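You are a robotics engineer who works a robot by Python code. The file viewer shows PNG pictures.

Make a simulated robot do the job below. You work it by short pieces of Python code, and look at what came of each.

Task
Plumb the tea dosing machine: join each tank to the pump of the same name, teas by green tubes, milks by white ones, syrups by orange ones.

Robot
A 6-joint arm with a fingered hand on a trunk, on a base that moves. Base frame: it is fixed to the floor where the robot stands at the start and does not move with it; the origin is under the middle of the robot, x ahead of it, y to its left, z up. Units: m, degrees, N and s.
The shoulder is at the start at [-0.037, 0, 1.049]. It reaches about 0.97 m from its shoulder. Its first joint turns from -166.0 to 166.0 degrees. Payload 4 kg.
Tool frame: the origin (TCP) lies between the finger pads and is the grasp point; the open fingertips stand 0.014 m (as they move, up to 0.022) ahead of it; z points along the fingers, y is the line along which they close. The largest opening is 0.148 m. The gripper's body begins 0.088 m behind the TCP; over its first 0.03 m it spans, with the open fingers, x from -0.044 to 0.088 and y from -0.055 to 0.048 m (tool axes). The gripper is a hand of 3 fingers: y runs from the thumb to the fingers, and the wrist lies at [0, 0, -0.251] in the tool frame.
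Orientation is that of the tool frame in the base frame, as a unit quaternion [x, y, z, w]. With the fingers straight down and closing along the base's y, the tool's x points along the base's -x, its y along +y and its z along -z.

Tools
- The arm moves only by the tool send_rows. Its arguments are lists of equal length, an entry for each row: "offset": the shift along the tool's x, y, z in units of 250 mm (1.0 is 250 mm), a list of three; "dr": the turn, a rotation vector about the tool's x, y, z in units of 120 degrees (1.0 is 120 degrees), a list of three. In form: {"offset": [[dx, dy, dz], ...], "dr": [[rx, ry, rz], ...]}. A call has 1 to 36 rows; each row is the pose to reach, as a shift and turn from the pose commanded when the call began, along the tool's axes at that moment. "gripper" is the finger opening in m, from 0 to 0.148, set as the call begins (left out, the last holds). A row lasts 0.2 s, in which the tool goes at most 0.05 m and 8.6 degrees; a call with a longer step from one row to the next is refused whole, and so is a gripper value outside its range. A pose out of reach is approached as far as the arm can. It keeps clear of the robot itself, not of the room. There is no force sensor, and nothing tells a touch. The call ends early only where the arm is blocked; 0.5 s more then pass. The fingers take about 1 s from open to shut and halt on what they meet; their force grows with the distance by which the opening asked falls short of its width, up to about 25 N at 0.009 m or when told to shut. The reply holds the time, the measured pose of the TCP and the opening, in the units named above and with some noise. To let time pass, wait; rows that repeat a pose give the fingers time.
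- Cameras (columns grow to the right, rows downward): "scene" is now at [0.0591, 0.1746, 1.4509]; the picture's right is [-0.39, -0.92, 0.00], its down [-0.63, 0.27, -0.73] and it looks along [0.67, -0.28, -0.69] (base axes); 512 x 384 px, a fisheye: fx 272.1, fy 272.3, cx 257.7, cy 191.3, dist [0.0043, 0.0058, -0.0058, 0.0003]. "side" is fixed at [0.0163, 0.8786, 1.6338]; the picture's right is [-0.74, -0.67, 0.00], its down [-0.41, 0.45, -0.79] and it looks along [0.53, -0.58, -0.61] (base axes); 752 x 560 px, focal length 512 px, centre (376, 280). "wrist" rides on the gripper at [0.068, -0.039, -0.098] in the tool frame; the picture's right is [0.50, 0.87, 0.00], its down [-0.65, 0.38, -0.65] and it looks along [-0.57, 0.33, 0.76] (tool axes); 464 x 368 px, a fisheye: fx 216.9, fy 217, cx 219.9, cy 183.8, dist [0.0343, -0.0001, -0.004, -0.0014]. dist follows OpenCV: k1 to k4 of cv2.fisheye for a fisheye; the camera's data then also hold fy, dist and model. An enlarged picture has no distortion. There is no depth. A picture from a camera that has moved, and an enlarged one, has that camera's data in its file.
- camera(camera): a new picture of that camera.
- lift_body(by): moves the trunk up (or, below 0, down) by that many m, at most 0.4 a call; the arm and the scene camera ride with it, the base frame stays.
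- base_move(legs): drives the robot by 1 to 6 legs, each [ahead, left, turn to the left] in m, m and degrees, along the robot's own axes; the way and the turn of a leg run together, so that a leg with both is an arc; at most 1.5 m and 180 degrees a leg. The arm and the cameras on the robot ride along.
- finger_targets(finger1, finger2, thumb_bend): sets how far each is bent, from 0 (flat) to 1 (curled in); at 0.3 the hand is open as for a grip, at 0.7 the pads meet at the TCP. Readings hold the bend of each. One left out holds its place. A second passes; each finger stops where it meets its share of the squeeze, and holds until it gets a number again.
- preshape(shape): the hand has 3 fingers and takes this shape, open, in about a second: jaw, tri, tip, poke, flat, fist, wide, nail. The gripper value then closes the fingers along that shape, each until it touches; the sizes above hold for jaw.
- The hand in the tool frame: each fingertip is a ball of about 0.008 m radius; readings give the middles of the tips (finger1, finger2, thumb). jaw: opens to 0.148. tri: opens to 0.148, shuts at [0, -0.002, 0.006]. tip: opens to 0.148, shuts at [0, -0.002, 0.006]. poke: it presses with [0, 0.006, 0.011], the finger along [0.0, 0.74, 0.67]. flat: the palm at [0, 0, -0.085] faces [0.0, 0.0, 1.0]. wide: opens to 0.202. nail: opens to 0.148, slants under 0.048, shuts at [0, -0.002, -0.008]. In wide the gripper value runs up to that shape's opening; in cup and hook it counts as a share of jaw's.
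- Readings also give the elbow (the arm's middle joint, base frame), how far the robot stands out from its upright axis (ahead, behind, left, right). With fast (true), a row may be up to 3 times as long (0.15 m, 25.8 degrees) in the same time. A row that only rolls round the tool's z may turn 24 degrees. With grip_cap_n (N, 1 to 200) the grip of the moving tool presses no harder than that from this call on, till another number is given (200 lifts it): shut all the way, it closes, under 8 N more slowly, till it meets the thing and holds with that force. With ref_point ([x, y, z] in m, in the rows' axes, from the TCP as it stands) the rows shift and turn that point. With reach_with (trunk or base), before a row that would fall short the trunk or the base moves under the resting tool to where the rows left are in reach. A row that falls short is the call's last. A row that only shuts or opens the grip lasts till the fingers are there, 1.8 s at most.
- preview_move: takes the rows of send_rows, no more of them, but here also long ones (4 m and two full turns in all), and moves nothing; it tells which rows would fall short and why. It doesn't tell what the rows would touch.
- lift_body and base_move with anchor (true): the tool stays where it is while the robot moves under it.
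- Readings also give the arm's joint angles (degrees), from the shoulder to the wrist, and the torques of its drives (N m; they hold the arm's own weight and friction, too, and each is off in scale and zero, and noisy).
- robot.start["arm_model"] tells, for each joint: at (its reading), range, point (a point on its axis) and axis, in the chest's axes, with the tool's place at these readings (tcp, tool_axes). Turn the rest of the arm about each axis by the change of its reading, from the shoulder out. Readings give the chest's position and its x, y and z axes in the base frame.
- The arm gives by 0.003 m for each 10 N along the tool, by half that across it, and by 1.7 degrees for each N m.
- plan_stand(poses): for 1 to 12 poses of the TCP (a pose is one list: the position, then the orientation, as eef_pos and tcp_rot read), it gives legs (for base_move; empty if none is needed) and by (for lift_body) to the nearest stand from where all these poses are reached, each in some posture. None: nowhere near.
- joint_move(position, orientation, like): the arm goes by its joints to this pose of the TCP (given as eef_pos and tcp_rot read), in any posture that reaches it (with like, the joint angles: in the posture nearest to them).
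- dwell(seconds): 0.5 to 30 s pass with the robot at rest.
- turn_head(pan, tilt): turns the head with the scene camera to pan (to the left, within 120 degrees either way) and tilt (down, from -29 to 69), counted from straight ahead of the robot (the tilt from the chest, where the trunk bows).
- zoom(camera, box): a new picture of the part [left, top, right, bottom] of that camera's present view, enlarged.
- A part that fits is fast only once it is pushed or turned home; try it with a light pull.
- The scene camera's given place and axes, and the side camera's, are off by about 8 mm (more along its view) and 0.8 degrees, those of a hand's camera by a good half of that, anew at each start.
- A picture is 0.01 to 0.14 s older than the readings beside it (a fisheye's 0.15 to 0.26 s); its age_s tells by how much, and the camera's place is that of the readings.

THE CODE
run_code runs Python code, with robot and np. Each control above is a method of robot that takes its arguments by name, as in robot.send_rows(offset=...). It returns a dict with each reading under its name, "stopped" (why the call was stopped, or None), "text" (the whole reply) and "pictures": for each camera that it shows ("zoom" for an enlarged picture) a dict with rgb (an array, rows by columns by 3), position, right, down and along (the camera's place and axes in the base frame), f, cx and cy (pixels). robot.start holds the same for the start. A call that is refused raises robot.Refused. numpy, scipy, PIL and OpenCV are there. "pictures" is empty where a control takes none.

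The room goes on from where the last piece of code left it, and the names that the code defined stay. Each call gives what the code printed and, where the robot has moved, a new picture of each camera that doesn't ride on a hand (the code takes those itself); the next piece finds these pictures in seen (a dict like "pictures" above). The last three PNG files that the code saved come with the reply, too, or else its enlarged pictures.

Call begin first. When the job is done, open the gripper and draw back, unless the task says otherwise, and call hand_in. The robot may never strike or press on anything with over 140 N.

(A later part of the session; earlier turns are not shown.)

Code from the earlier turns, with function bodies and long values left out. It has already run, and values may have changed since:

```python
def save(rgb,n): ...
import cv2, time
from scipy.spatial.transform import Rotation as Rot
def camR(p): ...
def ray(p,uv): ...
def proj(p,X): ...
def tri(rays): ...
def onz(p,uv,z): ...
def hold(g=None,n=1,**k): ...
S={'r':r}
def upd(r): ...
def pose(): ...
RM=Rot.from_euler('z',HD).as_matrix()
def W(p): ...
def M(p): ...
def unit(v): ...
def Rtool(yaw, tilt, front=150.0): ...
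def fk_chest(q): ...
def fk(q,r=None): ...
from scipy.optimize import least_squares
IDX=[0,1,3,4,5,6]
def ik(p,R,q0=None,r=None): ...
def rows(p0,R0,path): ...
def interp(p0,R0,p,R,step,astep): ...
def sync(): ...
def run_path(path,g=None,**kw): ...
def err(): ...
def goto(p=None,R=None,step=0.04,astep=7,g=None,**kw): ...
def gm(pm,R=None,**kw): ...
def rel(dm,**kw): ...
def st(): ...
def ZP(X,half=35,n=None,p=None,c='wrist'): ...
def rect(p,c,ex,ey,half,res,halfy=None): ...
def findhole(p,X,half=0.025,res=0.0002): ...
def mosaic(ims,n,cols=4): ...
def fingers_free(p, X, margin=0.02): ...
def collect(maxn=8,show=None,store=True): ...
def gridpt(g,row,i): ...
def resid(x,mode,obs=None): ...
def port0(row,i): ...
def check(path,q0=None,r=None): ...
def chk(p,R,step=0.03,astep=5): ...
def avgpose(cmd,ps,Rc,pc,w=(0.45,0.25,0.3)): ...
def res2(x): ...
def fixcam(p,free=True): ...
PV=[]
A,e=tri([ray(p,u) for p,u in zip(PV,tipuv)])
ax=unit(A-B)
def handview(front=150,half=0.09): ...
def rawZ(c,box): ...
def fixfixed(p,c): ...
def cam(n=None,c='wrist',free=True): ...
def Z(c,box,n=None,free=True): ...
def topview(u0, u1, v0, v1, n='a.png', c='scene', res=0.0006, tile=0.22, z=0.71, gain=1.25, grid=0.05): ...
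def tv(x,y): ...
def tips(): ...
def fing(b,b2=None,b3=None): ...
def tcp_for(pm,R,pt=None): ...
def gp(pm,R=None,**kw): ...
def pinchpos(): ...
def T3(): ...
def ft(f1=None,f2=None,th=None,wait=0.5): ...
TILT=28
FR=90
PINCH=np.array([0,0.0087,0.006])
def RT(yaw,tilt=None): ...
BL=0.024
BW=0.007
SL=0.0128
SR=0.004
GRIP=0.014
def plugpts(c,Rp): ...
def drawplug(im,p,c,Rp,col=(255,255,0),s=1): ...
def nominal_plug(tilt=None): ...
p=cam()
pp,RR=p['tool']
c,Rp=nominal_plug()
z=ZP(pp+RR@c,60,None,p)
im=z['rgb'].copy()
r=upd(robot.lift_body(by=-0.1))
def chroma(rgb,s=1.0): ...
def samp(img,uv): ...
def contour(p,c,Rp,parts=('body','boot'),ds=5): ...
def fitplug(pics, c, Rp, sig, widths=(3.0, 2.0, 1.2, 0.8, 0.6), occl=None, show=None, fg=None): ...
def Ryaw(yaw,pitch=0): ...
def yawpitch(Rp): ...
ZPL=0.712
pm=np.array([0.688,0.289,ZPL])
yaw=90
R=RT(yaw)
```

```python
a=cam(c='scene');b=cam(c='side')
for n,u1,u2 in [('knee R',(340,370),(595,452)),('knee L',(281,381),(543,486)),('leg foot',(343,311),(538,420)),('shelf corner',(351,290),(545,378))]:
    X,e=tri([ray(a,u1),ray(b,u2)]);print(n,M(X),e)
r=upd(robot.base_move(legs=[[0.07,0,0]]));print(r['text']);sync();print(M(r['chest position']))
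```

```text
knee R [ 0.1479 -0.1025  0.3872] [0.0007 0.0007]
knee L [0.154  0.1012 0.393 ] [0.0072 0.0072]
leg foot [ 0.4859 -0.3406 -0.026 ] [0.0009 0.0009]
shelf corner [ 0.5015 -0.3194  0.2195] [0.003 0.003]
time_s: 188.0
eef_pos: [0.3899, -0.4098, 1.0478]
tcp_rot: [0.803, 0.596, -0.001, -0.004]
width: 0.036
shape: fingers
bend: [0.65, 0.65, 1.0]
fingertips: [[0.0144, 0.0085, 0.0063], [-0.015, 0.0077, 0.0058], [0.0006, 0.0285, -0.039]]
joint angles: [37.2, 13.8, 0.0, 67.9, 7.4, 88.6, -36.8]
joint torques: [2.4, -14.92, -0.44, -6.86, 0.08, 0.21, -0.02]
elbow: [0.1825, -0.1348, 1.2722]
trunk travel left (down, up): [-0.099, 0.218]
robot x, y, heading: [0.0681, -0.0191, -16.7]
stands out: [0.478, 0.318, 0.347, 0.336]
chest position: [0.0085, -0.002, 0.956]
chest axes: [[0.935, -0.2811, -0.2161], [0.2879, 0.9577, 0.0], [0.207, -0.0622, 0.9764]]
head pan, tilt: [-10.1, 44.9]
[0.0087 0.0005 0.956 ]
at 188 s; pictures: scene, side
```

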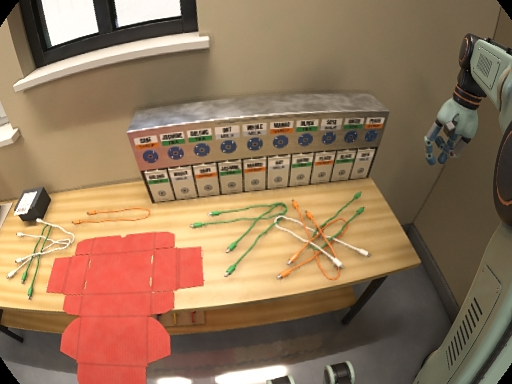

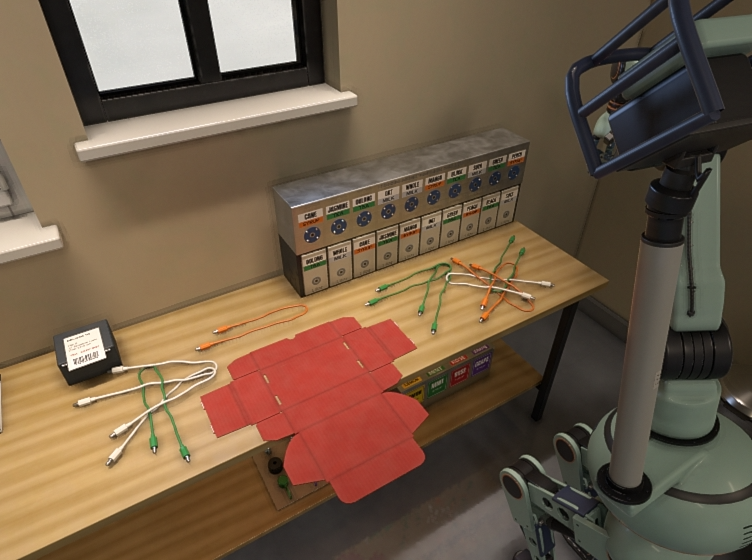

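```python
ft(0.58,0.58,wait=0)
R=RT(90)
gp((0.58,0.1,0.9),RT(30,15))
c_=chk(tcp_for(pm+[0,0,0.04],R),R);print(c_)
if c_['err']<1e-3:
    gp(pm+[0,0,0.10],R);gp(pm+[0,0,0.04],R,step=0.025);upd(hold(n=2));st()
    p=cam('b.png');Rp=Ryaw(90);c=W(pm)+GRIP*Rp[:,0]
    z=ZP(W(pm),45,None,p)
    c,Rp,info=fitplug([z],c,Rp,[0.005,0.005,0.0005,0.03,0.02,0.15],show='a.png');print(M(c),yawpitch(Rp),{k:v for k,v in info.items() if k!='ims'})
```

```text
{'q': array([-14.4,  48.5,   0. ,  56.8,  28.4,  58.8, -90.3]), 'maxstep': np.float64(6.8), 'err': np.float64(0.0), 'min5': np.float64(43.1), 'lim': False}
t 195.2 M [0.6882 0.279  0.7539] q [-14.5, 48.5, 0.0, 56.4, 28.0, 59.2, -89.9] w 0.0386 err [0.24 0.54 0.69] [-0.19  0.07  0.14]
[0.6856 0.3032 0.7118] (np.float64(94.37552841833399), np.float64(-0.11830376649820125)) {'x': array([ 0.22,  1.38, -0.17,  0.64,  0.14,  4.37]), 'inl': 46, 'n': 90, 'mad': 0.156}
at 195 s; pictures: scene, side, b.png, a.png
```

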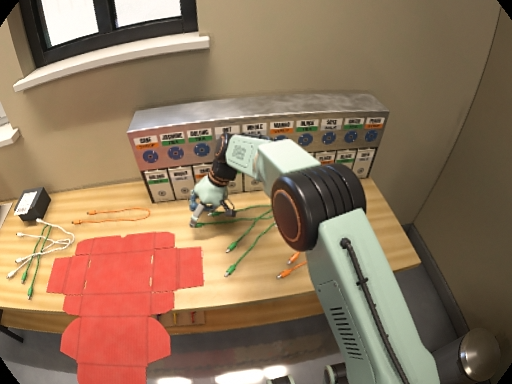

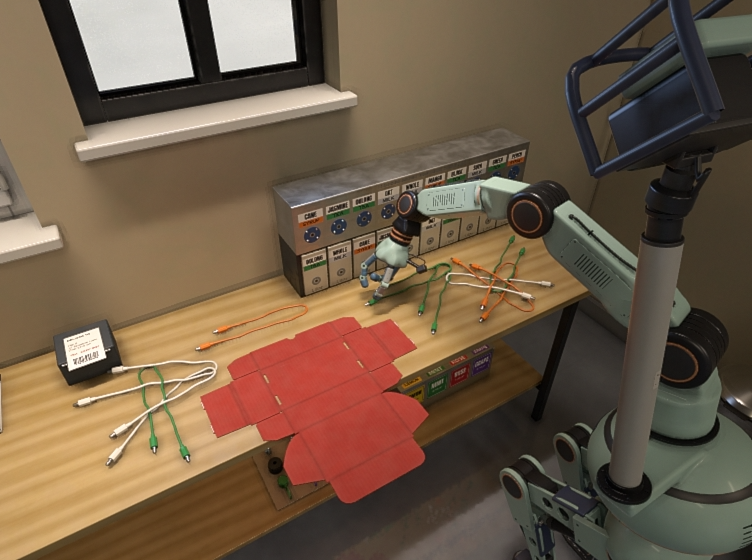

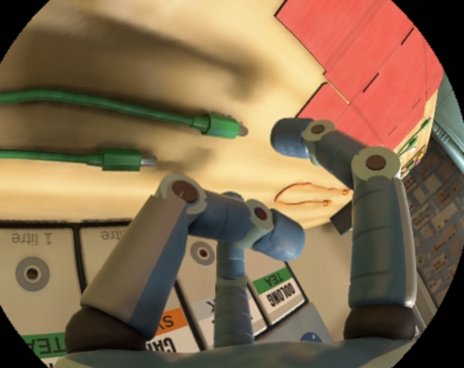

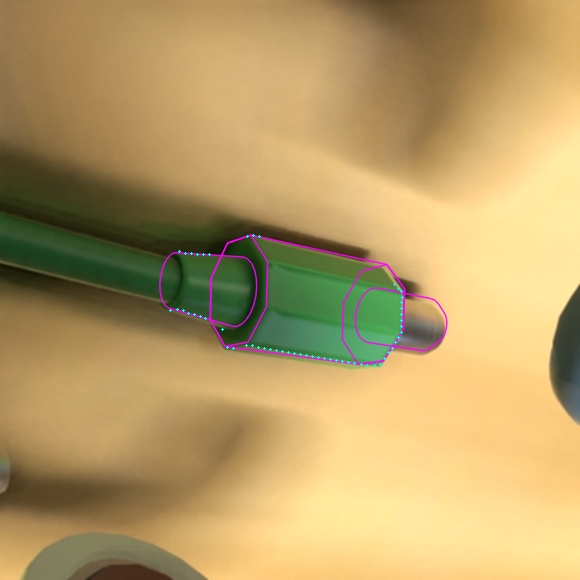

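```python
def fitplug(pics,c,Rp,sig,widths=(3.0,2.0,1.2,0.8,0.6),occl=None,show=None,fg=None):
    c0,R0=c.copy(),Rp.copy();x=np.zeros(6);sig=np.array(sig,float);CH=[chroma(p['rgb']) for p in pics]
    LU=[np.log(cv2.GaussianBlur(p['rgb'].astype(np.float32).mean(2),(0,0),1.0)+6) for p in pics]
    def ps(x): return c0+R0@x[:3]+(R0@Rot.from_rotvec(x[3:]).as_matrix()-R0)@[GRIP,0,0],R0@Rot.from_rotvec(x[3:]).as_matrix()
    for wmm in widths:
        c,Rp=ps(x);data=[]
        for k,(p,ch) in enumerate(zip(pics,CH)):
            L,u,n=contour(p,c,Rp);sc=p['f']/((c-p['position'])@p['along'])/1000
            mk=np.zeros(ch.shape[:2],np.uint8);cv2.fillConvexPoly(mk,cv2.convexHull(proj(p,plugpts(c,Rp)['body']).astype(np.int32)),1);mk=cv2.erode(mk,np.ones((9,9)))
            oc=occl[k] if occl else np.zeros_like(mk)
            f_=np.median(ch[(mk>0)&(oc==0)],0) if fg is None else np.array(fg)
            D=np.linalg.norm(ch-f_,axis=2).astype(np.float32);w=int(wmm*sc)+4;t=np.arange(-w,w+1)
            pts=u[:,None]+t[None,:,None]*n[:,None];pr=samp(D,pts);lu=samp(LU[k],pts);pc=samp(ch,pts);tt=t[2:-2]
            gD=pr[:,4:]-pr[:,:-4];gC=np.linalg.norm(pc[:,4:]-pc[:,:-4],axis=2);gL=np.abs(lu[:,4:]-lu[:,:-4])
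            g=np.where(gD>0.01,np.minimum(gC,0.5)+0.3*np.minimum(gL,3*gC),0)*np.exp(-(pr[:,:-4]/0.8)**2)*np.exp(-0.5*(tt/w)**2)
            j=g.argmax(1);gm_=g.max(1);off=[]
            for r_,l_,jj in zip(pc,lu,j):
                a=np.c_[r_,0.5*l_][max(0,jj-1):jj+6];d=np.linalg.norm(np.diff(a,axis=0),axis=1)**2;off.append(t[max(0,jj-1)]+(d*(np.arange(len(d))+.5)).sum()/(d.sum()+1e-12))
            e=u+np.array(off)[:,None]*n;ok=(gm_>0.06)&(samp(oc.astype(np.float32),e[None])[0]<0.1)&(samp(oc.astype(np.float32),u[None])[0]<0.1)&(e.min(1)>2)&(e[:,0]<ch.shape[1]-3)&(e[:,1]<ch.shape[0]-3)
            data.append((p,L[ok],e[ok],n[ok],sc,len(ok)))
        def f(x):
            c,Rp=ps(x);o=[]
            for p,L,e,n,sc,_ in data:
                if len(L)>1:o.append(((proj(p,c+L@Rp.T)-e)*n).sum(1)/sc/0.25)
            r=np.concatenate(o);k=max(1,wmm*1.2)
            return np.r_[np.sign(r)*k*np.sqrt(np.log1p((r/k)**2))*0.5,x/sig]
        s=least_squares(f,x,x_scale=[.001]*3+[.03]*3);x=s.x
    c,Rp=ps(x);r=np.concatenate([((proj(p,c+L@Rp.T)-e)*n).sum(1)/sc for p,L,e,n,sc,_ in data if len(L)>1])
    info=dict(x=np.r_[x[:3]*1000,np.degrees(x[3:])].round(2),inl=int((np.abs(r)<0.3).sum()),n=sum(d[5] for d in data),mad=round(float(np.median(np.abs(r))),3),mean=round(float(np.median(r)),3))
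    ims=[]
    for p,L,e,n,sc,_ in data:
        im=cv2.resize(np.clip(p['rgb']*1.3,0,255).astype(np.uint8),None,fx=1.25,fy=1.25);drawplug(im,p,c,Rp,(255,0,255),1.25)
        for q in e: cv2.circle(im,(int(q[0]*1.25),int(q[1]*1.25)),1,(0,255,255),-1)
        ims.append(im)
    if show: mosaic(ims,show,3)
    S['ims']=ims
    return c,Rp,info
zh=z;ch_,Rh_=c,Rp
Rp0=Ryaw(np.degrees(np.arctan2(M(ax)[1],M(ax)[0])));c0_=A-0.0128*ax
for BW,BL in [(0.007,0.024),(0.00725,0.024),(0.0075,0.024),(0.00725,0.025),(0.00725,0.0235)]:
    o=[]
    for p_ in PV+[zh]:
        c,Rp,info=fitplug([p_],*((c0_,Rp0) if p_ is not zh else (ch_,Rh_)),[0.003,0.003,0.0003,0.03,0.02,0.1]);o.append((info['inl'],info['n'],info['mad'],info['mean']))
    print(BW,BL,o)
BW,BL=0.00725,0.024;ims=[]
for p_ in PV+[zh]:
    c,Rp,info=fitplug([p_],*((c0_,Rp0) if p_ is not zh else (ch_,Rh_)),[0.003,0.003,0.0003,0.03,0.02,0.1]);print(M(c),yawpitch(Rp),info);ims+=S['ims']
mosaic(ims,'a.png',2)
```

```text
0.007 0.024 [(86, 87, 0.096, -0.079), (91, 99, 0.111, -0.061), (80, 84, 0.187, -0.1), (61, 88, 0.123, 0.012)]
0.00725 0.024 [(78, 87, 0.155, 0.155), (86, 102, 0.151, 0.138), (76, 88, 0.069, 0.061), (58, 87, 0.151, 0.151)]
0.0075 0.024 [(48, 89, 0.226, 0.207), (55, 102, 0.263, 0.207), (50, 90, 0.163, 0.159), (48, 87, 0.251, 0.251)]
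0.00725 0.025 [(75, 88, 0.159, 0.159), (77, 104, 0.152, 0.149), (72, 89, 0.092, 0.092), (50, 89, 0.199, 0.185)]
0.00725 0.0235 [(86, 86, 0.153, 0.152), (92, 101, 0.125, 0.116), (84, 87, 0.064, 0.048), (61, 86, 0.11, 0.078)]
[0.5078 0.2135 0.7117] (np.float64(135.77423293775436), np.float64(-0.005968596738565799)) {'x': array([-1.16, -0.23, -0.15,  0.06,  0.01, -0.53]), 'inl': 78, 'n': 87, 'mad': 0.155, 'mean': 0.155}
[0.5071 0.2137 0.7116] (np.float64(135.77991953364184), np.float64(-0.07836535095411717)) {'x': array([-0.52,  0.16, -0.17,  0.5 ,  0.08, -0.53]), 'inl': 86, 'n': 102, 'mad': 0.151, 'mean': 0.138}
[0.5072 0.2142 0.7117] (np.float64(136.22986772276687), np.float64(-0.06954157157685978)) {'x': array([-0.25, -0.35, -0.1 , -0.35,  0.07, -0.08]), 'inl': 76, 'n': 88, 'mad': 0.069, 'mean': 0.061}
[0.6865 0.3034 0.7114] (np.float64(92.60904230289611), np.float64(-0.8540138610851933)) {'x': array([ 0.11, -0.52, -0.16,  0.63,  0.71, -1.78]), 'inl': 58, 'n': 87, 'mad': 0.151, 'mean': 0.151}
at 195 s; pictures: a.png
```

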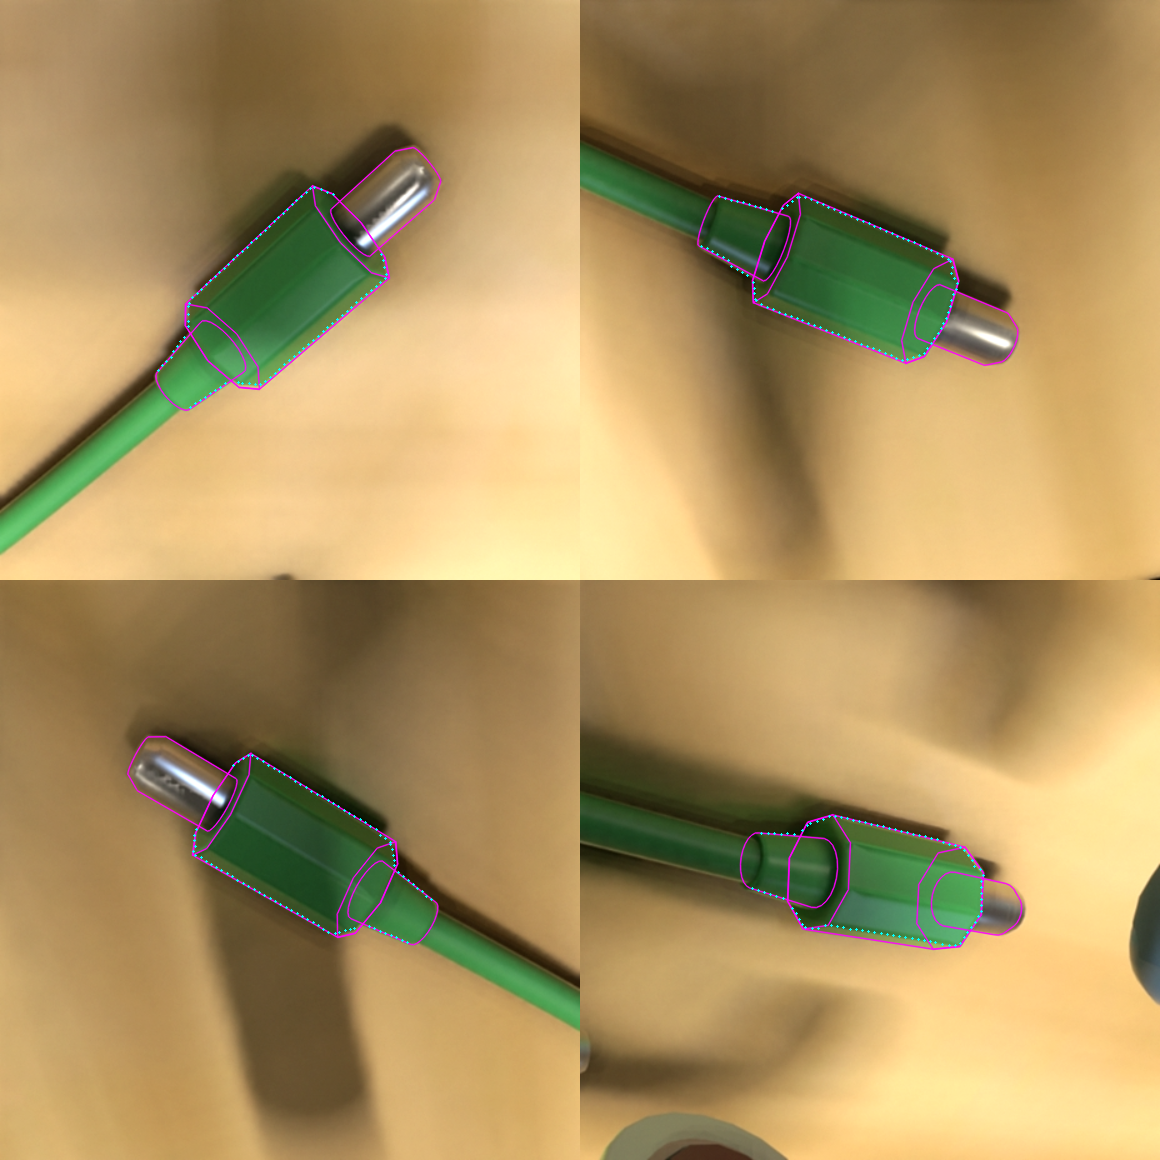

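```python
BW,BL=0.0071,0.0237
c,Rp,info=fitplug([zh],ch_,Rh_,[0.003,0.003,0.0003,0.03,0.01,0.1]);yaw=yawpitch(Rp)[0];pm=M(c-GRIP*Rp[:,0]);pm[2]=0.7135;print(pm,yaw,info)
R=RT(yaw);ft(0.61,0.61,wait=0)
gp(pm+[0,0,0.02],R,step=0.015);gp(pm,R,step=0.007);r=upd(hold(n=2));print(pinchpos(),r['joint torques'],T3())
z0=ZP(W(pm),55,'a.png')
r=ft(0.72,0.72);print(r['text'])
z1=ZP(W(pm),55,'b.png')
```

```text
[0.6869 0.2892 0.7135] 93.37074734978017 {'x': array([-0.08, -0.32, -0.06,  0.59,  0.06, -1.01]), 'inl': 63, 'n': 88, 'mad': 0.083, 'mean': 0.005}
[0.687  0.2885 0.7143] [-0.71, -22.92, -0.37, -6.41, 0.47, 0.25, 0.02] [[22.5, 11.6, 6.0], [-22.5, 11.8, 6.1], [0.3, 29.0, -39.2]]
time_s: 200.2
eef_pos: [0.7403, 0.0703, 0.7202]
tcp_rot: [0.112, 0.964, 0.241, 0.03]
width: 0.0383
shape: fingers
bend: [0.66, 0.64, 1.0]
fingertips: [[0.0121, 0.0057, 0.0078], [-0.0147, 0.0084, 0.0088], [-0.0008, 0.0287, -0.0381]]
joint angles: [-14.1, 52.5, 0.0, 54.3, 29.0, 59.0, -94.5]
joint torques: [0.46, -17.28, -0.47, -3.8, -0.73, -0.03, 0.0]
elbow: [0.3919, -0.0357, 1.0745]
trunk travel left (down, up): [-0.099, 0.218]
robot x, y, heading: [0.0685, -0.0192, -16.7]
stands out: [0.671, 0.318, 0.347, 0.26]
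chest position: [0.0083, -0.0022, 0.9559]
chest axes: [[0.9352, -0.281, -0.2156], [0.2879, 0.9577, 0.0002], [0.2064, -0.0623, 0.9765]]
head pan, tilt: [-10.1, 44.9]
at 200 s; pictures: scene, side, a.png, b.png
```

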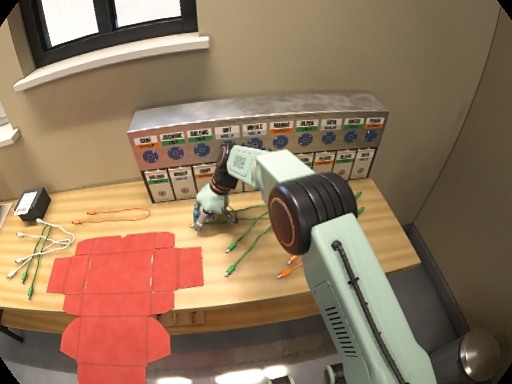

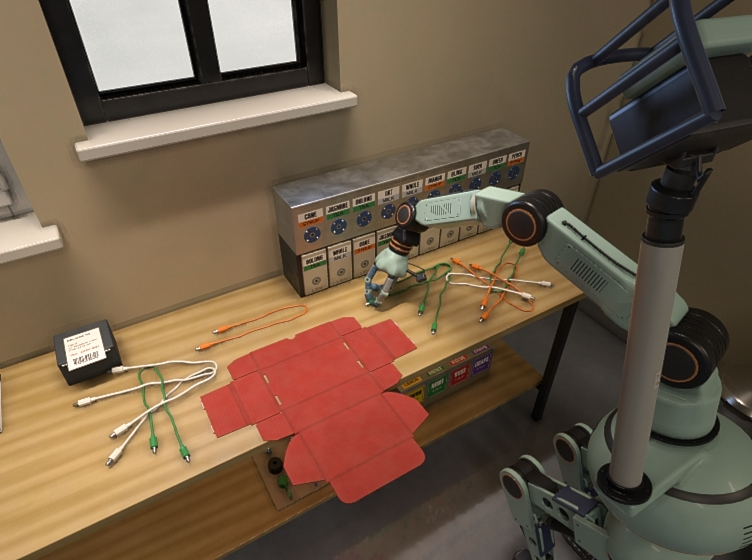

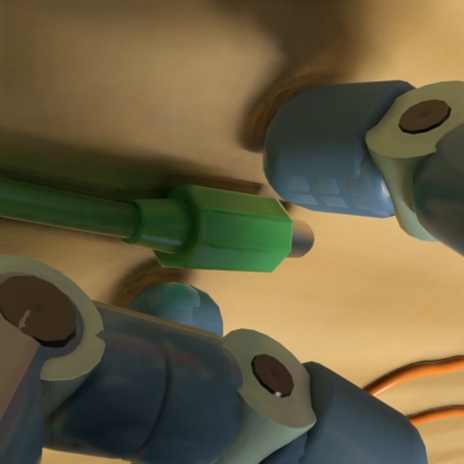

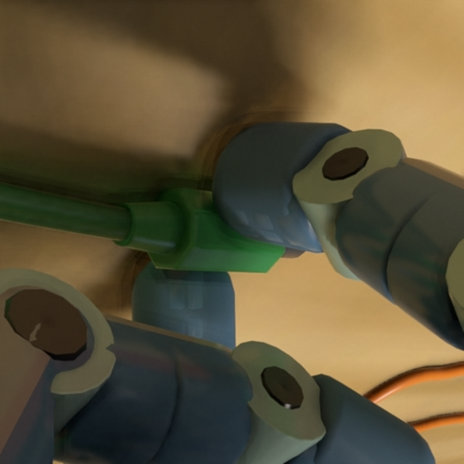

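```python
print(pinchpos());rel((0,0,0.012),step=0.006);rel((0,0,0.04),step=0.015);r=upd(hold(n=3));print(T3(),r['joint torques']);st()
p=cam();pp,RR=p['tool'];cn,Rn=nominal_plug()
z=ZP(pp+RR@PINCH,45,None,p);im=np.clip(z['rgb']*1.3,0,255).astype(np.uint8);drawplug(im,z,pp+RR@cn,RR@Rn);save(im,'a.png')
def sidezoom(X,h=47,n=None,c='side'):
    p=cam(c=c);uv=proj(p,X);H,Wd=p['rgb'].shape[:2];hx=h*Wd/H
    x0=np.clip(uv[0]-hx,0,Wd-2*hx);y0=np.clip(uv[1]-h,0,H-2*h)
    return Z(c,[x0,y0,x0+2*hx,y0+2*h],n)
zs=sidezoom(pp,30,'b.png')
```

```text
[0.6883 0.2906 0.719 ]
[[11.9, 3.9, 7.9], [-14.1, 5.0, 9.6], [0.4, 29.0, -38.0]] [-0.7, -22.49, -0.3, -6.59, 0.56, 0.2, 0.0]
t 203.0 M [0.6868 0.2784 0.7684] q [-14.4, 48.5, 0.0, 54.0, 27.5, 62.7, -91.7] w 0.0388 err [-0.79 -0.29  1.69] [-0.16  0.02 -0.15]
at 203 s; pictures: scene, side, a.png, b.png
```

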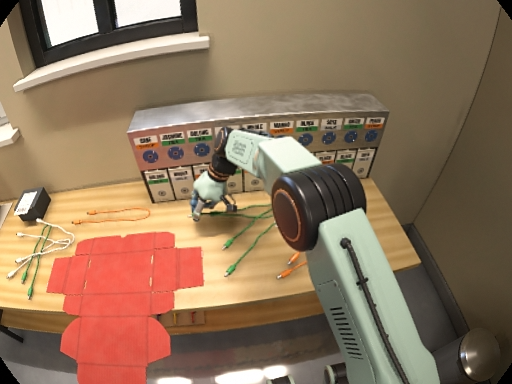

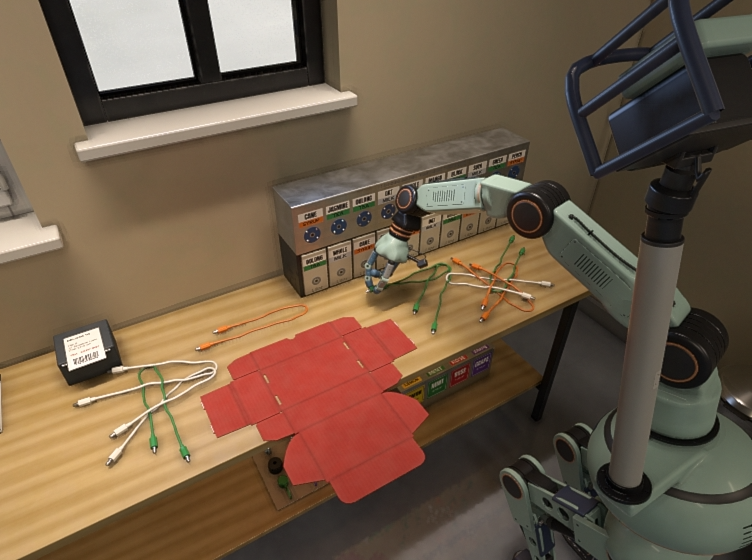

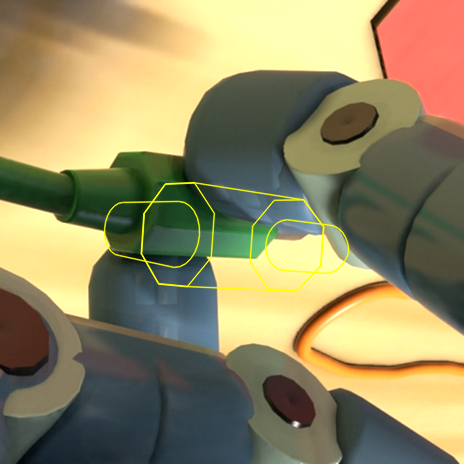

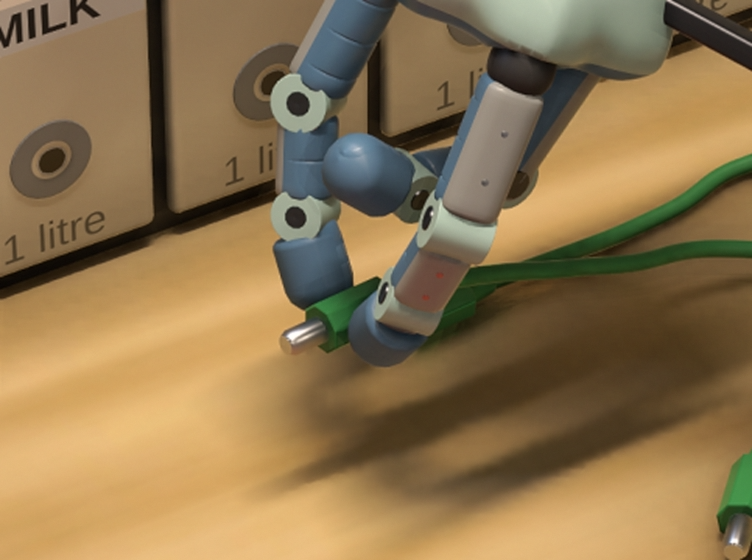

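```python
def finger_balls():
    out=[];T=np.array(S['r']['fingertips'])
    for k,e in enumerate([np.array([0.866,0.5,0]),np.array([-0.866,0.5,0])]):
        tip=T[k];j2=tip+0.0135*e+[0,0,-0.016];j1=e*(0.0225+1.25*0+0.6*(tip@e)+0.012)+[0,0,-0.04];b=e*0.033+[0,0,-0.09]
        for a,b_,r in[(tip,j2,0.0108),(j2,j1,0.012),(j1,b,0.012)]:
            for t in np.linspace(0,1,6): out.append((a+(b_-a)*t,r))
    tip=T[2]
    for a,b_ in[(tip,np.array([0,0.008,-0.033])),(np.array([0,0.008,-0.033]),np.array([0,-0.022,-0.037])),(np.array([0,-0.022,-0.037]),np.array([0,-0.033,-0.09]))]:
        for t in np.linspace(0,1,6): out.append((a+(b_-a)*t,0.0105))
    return out
def occmask(p,tool,Xplug):
    pp,RR=tool;h,w=p['rgb'].shape[:2];yy,xx=np.mgrid[:h,:w];d=np.dstack([(xx-p['cx'])/p['f'],(yy-p['cy'])/p['f'],np.ones((h,w))]);d/=np.linalg.norm(d,axis=2)[...,None]
    m=np.zeros((h,w),np.uint8);dp=np.linalg.norm(Xplug-p['position'])
    for b,r in finger_balls():
        q=camR(p).T@(pp+RR@b-p['position']);n=np.linalg.norm(q)
        if n<dp: m|=((d@q/n)>np.sqrt(1-(r/n)**2)).astype(np.uint8)
    return m
def held_guess():
    T=np.array(S['r']['fingertips']);cn,Rn=nominal_plug();mid=(T[0]+T[1])/2
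    return mid+0.0145*Rn[:,0]-0.0012*Rn[:,2],Rn
def describe(ct,Rt):
    cn,Rn=nominal_plug();T=np.array(S['r']['fingertips']);mid=(T[0]+T[1])/2;d=Rn.T@Rt[:,0]
    return 'pinch in plug %s  yaw %.1f pitch %.1f roll %.1f tip(tool) %s'%(np.round(Rt.T@(mid-ct)*1000,1),np.degrees(np.arctan2(d[1],d[0])),np.degrees(np.arcsin(d[2])),np.degrees(Rot.from_matrix(Rn.T@Rt).as_rotvec()[0]),np.round((ct+SL*Rt[:,0])*1000,1))
ct,Rt=held_guess();pp,RR=z['tool']
m=occmask(z,z['tool'],pp+RR@PINCH)
c,Rp,info=fitplug([z],pp+RR@ct,RR@Rt,[0.003,0.0008,0.002,0.15,0.15,0.1],occl=[m]);im1=S['ims'][0];print(info,describe(RR.T@(c-pp),RR.T@Rp))
m2=occmask(zs,z['tool'],pp+RR@PINCH)
c2,Rp2,info=fitplug([zs],c,Rp,[0.003,0.003,0.003,0.1,0.1,0.1],occl=[m2],widths=(3,2,1.2,0.8));im2=S['ims'][0];print(info,describe(RR.T@(c2-pp),RR.T@Rp2))
im3=np.clip(z['rgb']*1.3,0,255).astype(np.uint8);im3[m>0]//=2
mosaic([im1,im2[150:,200:780],im3],'a.png',3)
```

```text
{'x': array([-1.81,  0.04, -1.53, -1.46,  1.01,  0.52]), 'inl': 58, 'n': 97, 'mad': 0.109, 'mean': -0.001} pinch in plug [-12.7  -0.1   2.8]  yaw 0.5 pitch -1.0 roll -1.5 tip(tool) [-0.8 25.4 23.5]
{'x': array([ 0.09,  0.3 , -0.17, -1.88, -0.85, -1.34]), 'inl': 22, 'n': 48, 'mad': 0.151, 'mean': -0.094} pinch in plug [-12.8  -0.5   2.9]  yaw -0.8 pitch -0.1 roll -3.3 tip(tool) [-1.1 25.6 23.4]
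at 203 s; pictures: a.png
```

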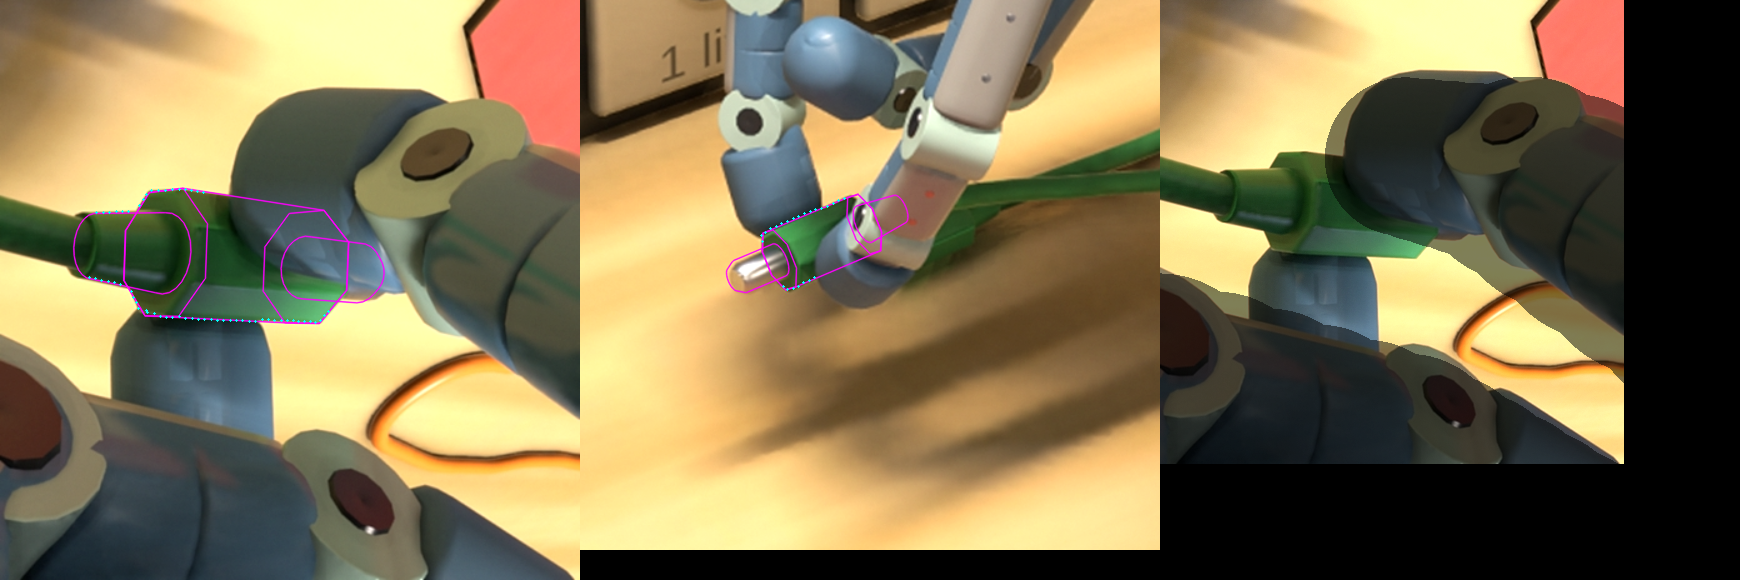

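```python
def go(pm,R=None,step=0.03,astep=6,**kw):
    R=S['cmd'][1] if R is None else R; p=tcp_for(pm,R);c_=check(interp(*S['cmd'],p,R,step,astep))
    if c_['err']>0.0005 or c_['lim'] or c_['maxstep']>25: raise RuntimeError('path %s %s'%(pm,c_))
    return goto(p,R,step=step,astep=astep,**kw)
def over(n='a.png',box=(300,130,620,370)): return Z('side',box,n)
go((0.66,0.22,0.88),RT(70),step=0.015);upd(hold(n=2));a=over(None)
go((0.63,0.17,1.00),RT(40,35),step=0.015);upd(hold(n=2));b=over(None)
mosaic([a['rgb'],b['rgb']],'a.png',2);st();print(T3())
```

```text
t 211.9 M [0.6227 0.1634 1.0006] q [-10.0, 4.2, 0.0, 94.8, 23.4, 40.3, -45.4] w 0.038 err [0.8  0.23 0.68] [-0.25 -0.09  0.31]
[[5.5, 2.5, 5.3], [-7.9, 4.5, 6.9], [0.3, 27.3, -40.6]]
at 212 s; pictures: scene, side, a.png
```

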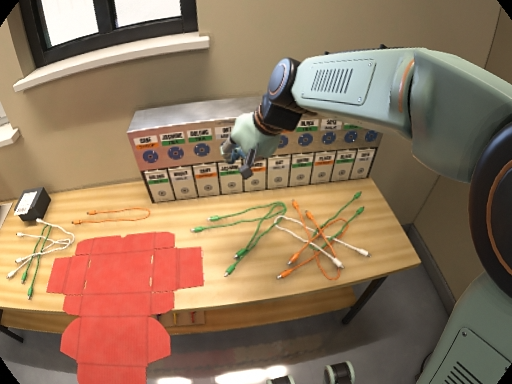

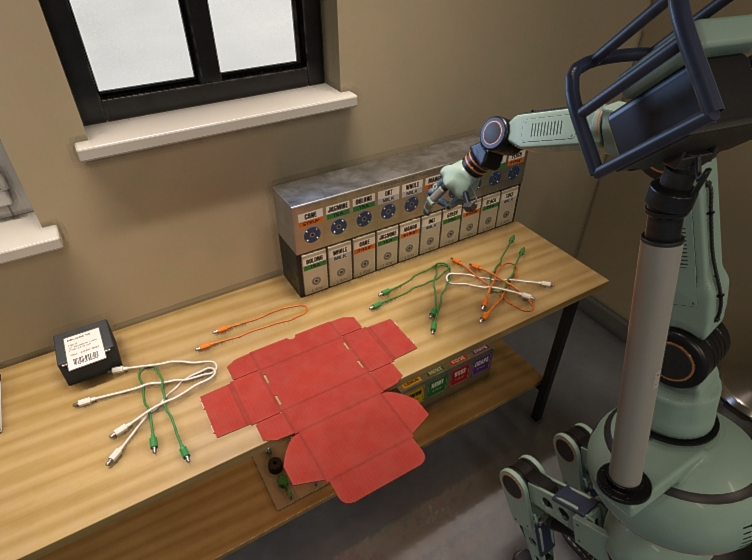

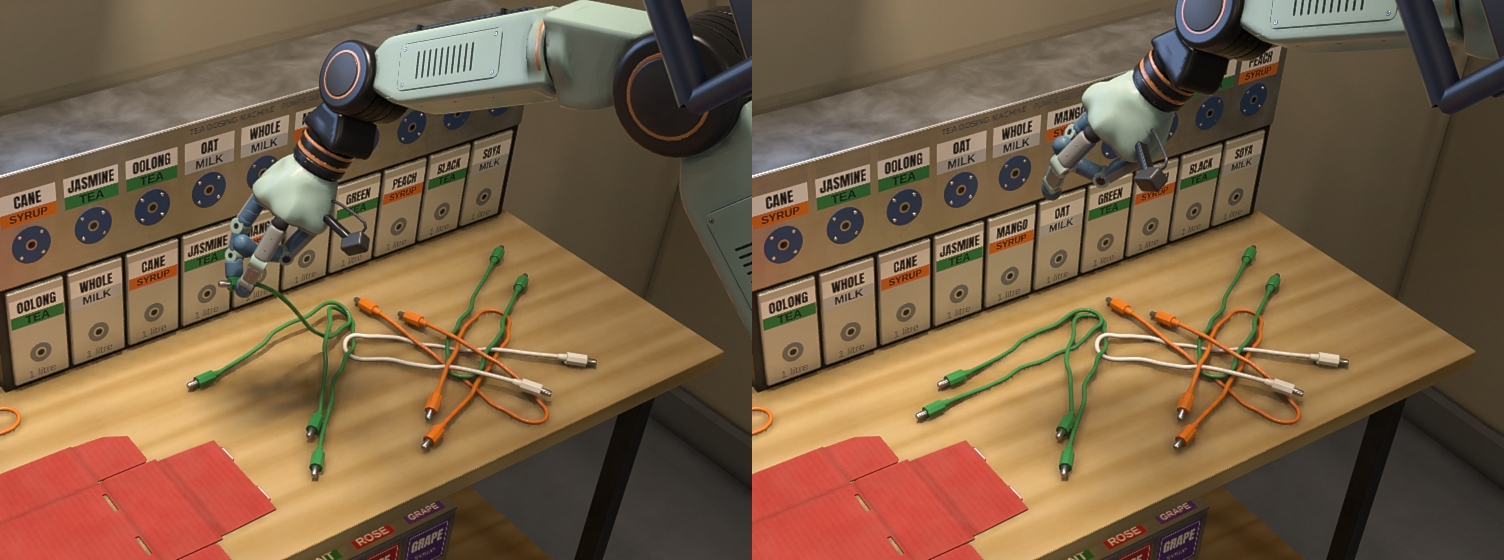

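```python
ft(0.6,0.6,wait=0)
go((0.50,-0.25,1.0),RT(0,10));upd(hold(n=2))
topview(0.40,0.83,-0.36,0.42,res=0.0007);
```

```text
at 217 s; pictures: scene, side, a.png
```

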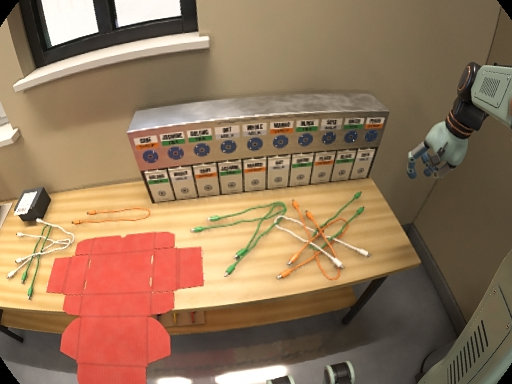

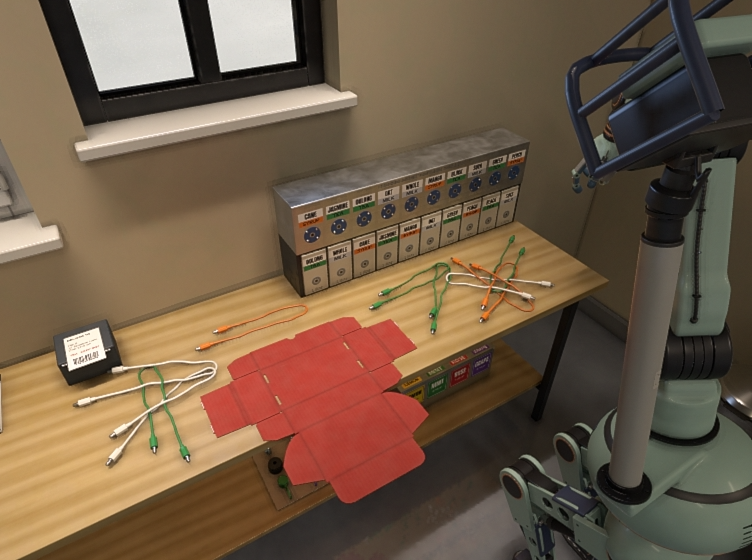

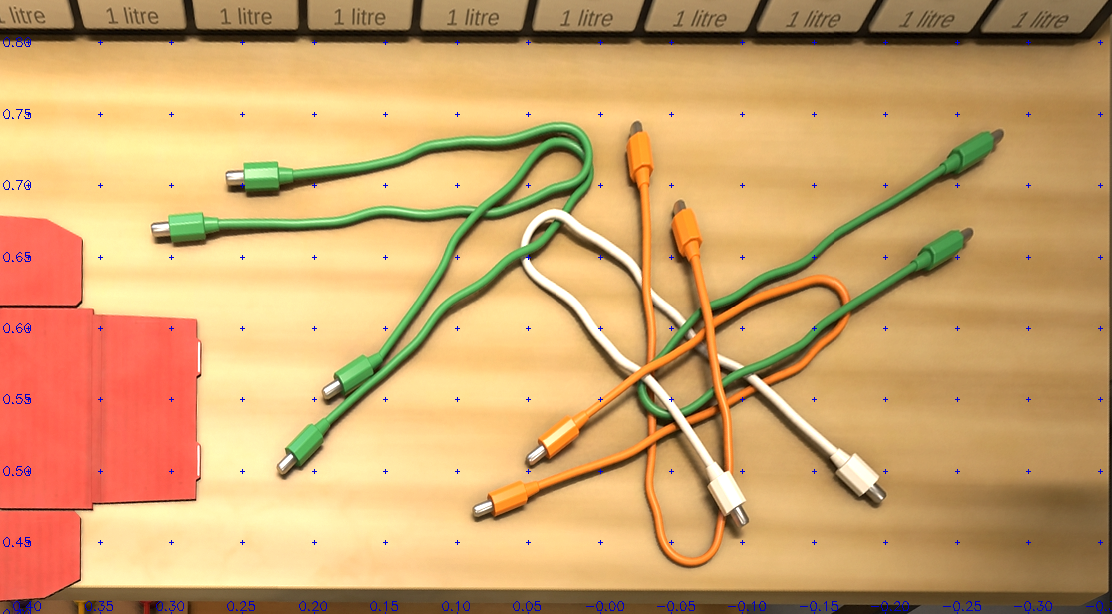

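```python
def plug_from_tv(tipxy,bootxy):
    a=tv(*tipxy);b=tv(*bootxy);d=unit(a-b);mid=(a+b)/2;pm=mid+d*(0.0233-SL-GRIP);pm[2]=ZPL
    return pm,np.degrees(np.arctan2(d[1],d[0]))
def fit_table(pm,yaw,show='a.png',sig=(0.005,0.005,0.0005,0.1,0.03,0.15),pitch=0,widths=(4,3,2,1.2,0.8,0.6),fg=None):
    upd(hold(n=2));p=cam();z=ZP(W(pm),48,None,p);Rp=Ryaw(yaw,pitch);c=W(pm)+GRIP*Rp[:,0]
    m=occmask(z,z['tool'],W(pm))
    c,Rp,info=fitplug([z],c,Rp,sig,widths=widths,occl=[m],show=show,fg=fg);S['tp']=(c,Rp);S['z']=z;S['p']=p
    print('plug',M(c-GRIP*Rp[:,0]),np.round(yawpitch(Rp),1),info);return c,Rp
def hover(pm,yaw,h=0.04,tilt=None,**k):
    R=RT(yaw,tilt);pm=np.array(pm,float)
    go(pm+[0,0,h+0.07],R);go(pm+[0,0,h],R,step=0.025);return fit_table(pm,yaw,**k)
def grab(back=0.017,zp=0.7115,op=0.62,cl=0.72,tilt=None,pitch=0,lat=0):
    c,Rp=S['tp'];yaw=yawpitch(Rp)[0];pm=M(c-back*Rp[:,0]+lat*Rp[:,1]);pm[2]=zp;R=RT(yaw,(TILT if tilt is None else tilt)+pitch)
    ft(op,op,wait=0);go(pm+[0,0,0.02],R,step=0.015);go(pm+[0,0,0.004],R,step=0.008);go(pm,R,step=0.002);r=upd(hold(n=1));print('down',pinchpos(),r['joint torques'][1],T3()[:2])
    r=ft(cl,cl);print('shut',pinchpos(),r['joint torques'][1],T3()[:2],r['bend'])
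def inhand(show='a.png',guess=None,free=True,sig=(0.003,0.0008,0.002,0.15,0.15,0.1),fg=None,quiet=False,widths=(3.0,2.0,1.2,0.8,0.6)):
    upd(hold(n=2));p=cam(free=free);pp,RR=p['tool'];uv=proj(p,pp+RR@PINCH);z=Z('wrist',[uv[0]-60,uv[1]-42,uv[0]+46,uv[1]+42],free=free);pp,RR=z['tool']
    T=np.array(S['r']['fingertips'])
    if T[0,0]-T[1,0]<0.019: print('EMPTY',T3());save(z['rgb'],show or 'a.png');return None
    ct,Rt=guess or held_guess();m=occmask(z,z['tool'],pp+RR@PINCH)
    if guess:
        mid=(T[0]+T[1])/2;ct=ct+Rt[:,1]*(Rt[:,1]@(mid-ct))*abs(Rt[0,1])**8
    c,Rp,info=fitplug([z],pp+RR@ct,RR@Rt,sig,occl=[m],show=show,fg=fg,widths=widths);S['h']=(RR.T@(c-pp),RR.T@Rp);S['z']=z;S['p']=p
    if not quiet: print('held',describe(*S['h']),info['inl'],info['n'],info['mad'],T3()[:2])
    return S['h']
pm,yaw=plug_from_tv((151,231),(218,225));print(pm,yaw)
go((0.58,0.1,0.92),RT(40,20))
hover(pm,yaw);im0=S['ims'][0]
grab()
rel((0,0,0.012),step=0.004);rel((0,0,0.03),step=0.015)
inhand();mosaic([im0,S['ims'][0]],'a.png')
```

```text
[0.6707 0.2874 0.712 ] 95.11731484997276
plug [0.669  0.2866 0.7122] [94.4 -0.5] {'x': array([-0.57,  1.81,  0.16, -2.67,  0.52, -0.66]), 'inl': 77, 'n': 79, 'mad': 0.088, 'mean': -0.05}
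down [0.6696 0.2828 0.7134] -19.03 [[19.6, 10.7, 5.5], [-18.7, 12.4, 6.5]]
shut [0.6707 0.2836 0.7158] -15.83 [[14.0, 8.4, 6.9], [-15.8, 9.3, 8.4]] [0.65, 0.63, 1.0]
held pinch in plug [-12.7  -0.3   3.3]  yaw -12.5 pitch 13.7 roll 0.9 tip(tool) [-4.9 30.3 18.3] 19 109 0.244 [[15.5, 6.7, 9.1], [-15.1, 6.9, 8.9]]
at 232 s; pictures: scene, side, a.png
```

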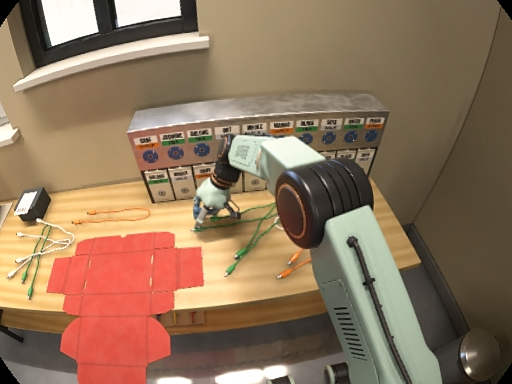

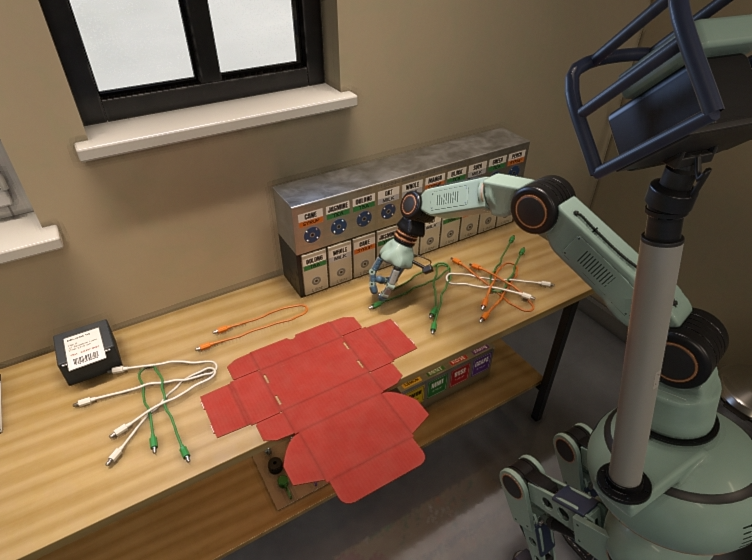

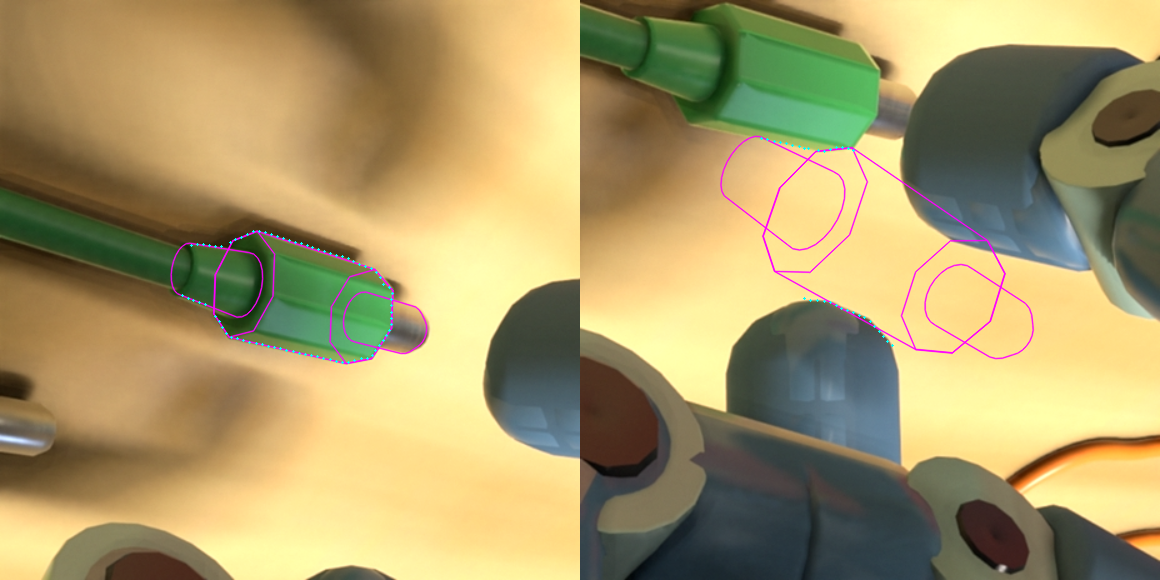

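```python
def tq(): return np.array(S['r']['joint torques'])
def jac(q=None):
    q=np.array(S['r']['joint angles'] if q is None else q,float);p0,R0=fk(q);J=[]
    for i in IDX:
        q2=q.copy();q2[i]+=0.01;p1,R1=fk(q2);J.append(np.r_[p1-p0,Rot.from_matrix(R1@R0.T).as_rotvec()]/np.radians(0.01))
    return np.array(J).T
def force(t0,t1=None):
    # force that the surroundings put on the tool (machine axes), from the change in joint torques
    d=((tq() if t1 is None else t1)-t0)[IDX];J=jac()[:3];w=np.array([1,0.6,1,2,2,2])
    return M(np.linalg.lstsq((J*w).T,-d*w,rcond=None)[0])
def grab(back=0.016,op=0.61,mid=0.64,cl=0.72,cap=8,tilt=None,pitch=0,lat=0,zt=None,thr=1.5,up=0.0005):
    c,Rp=S['tp'];yaw=yawpitch(Rp)[0];pm=M(c-back*Rp[:,0]+lat*Rp[:,1]);R=RT(yaw,(TILT if tilt is None else tilt)+pitch);pm[2]=0.717
    ft(op,op,wait=0);go(pm+[0,0,0.02],R,step=0.015);go(pm+[0,0,0.002],R,step=0.006,grip_cap_n=cap)
    ft(mid,mid,wait=0);go(pm,R,step=0.001);upd(hold(n=1));t0=tq();log=[]
    for k in range(10):
        pm[2]-=0.0006;go(pm,R);upd(hold(n=1));F=force(t0);log.append((round(pm[2],4),round(F[2],1)))
        if F[2]>thr: break
    print(log,T3()[:2])
    pm[2]+=up;go(pm,R)
    r=ft(cl,cl);print('shut',pinchpos(),force(t0).round(1),T3()[:2],r['bend'])
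ft(0.6,0.6,wait=0);c,Rp=fit_table(M(S['tp'][0]-GRIP*S['tp'][1][:,0]),94.4)
grab()
z=ZP(pose()[0],48,'b.png')
rel((0,0,0.012),step=0.004);rel((0,0,0.03),step=0.015)
inhand()
```

```text
plug [0.67   0.287  0.7119] [93.9 -1.3] {'x': array([ 0.29, -1.08, -0.22,  1.98,  1.24, -0.55]), 'inl': 55, 'n': 77, 'mad': 0.076, 'mean': 0.048}
[(np.float64(0.7164), np.float64(-0.4)), (np.float64(0.7158), np.float64(-0.3)), (np.float64(0.7152), np.float64(-0.4)), (np.float64(0.7146), np.float64(-0.3)), (np.float64(0.714), np.float64(0.6)), (np.float64(0.7134), np.float64(2.6))] [[17.4, 9.5, 5.7], [-15.7, 8.9, 6.5]]
shut [0.6701 0.2857 0.7166] [ 0.5 -0.1  5.1] [[15.6, 9.4, 6.8], [-11.6, 7.9, 6.4]] [0.64, 0.66, 1.0]
held pinch in plug [-15.5  -0.3   2.3]  yaw -1.6 pitch 8.2 roll -4.3 tip(tool) [ 1.7 32.1 18.9] 70 108 0.05 [[16.2, 7.0, 7.1], [-11.4, 5.5, 7.1]]
at 248 s; pictures: scene, side, b.png, a.png
```

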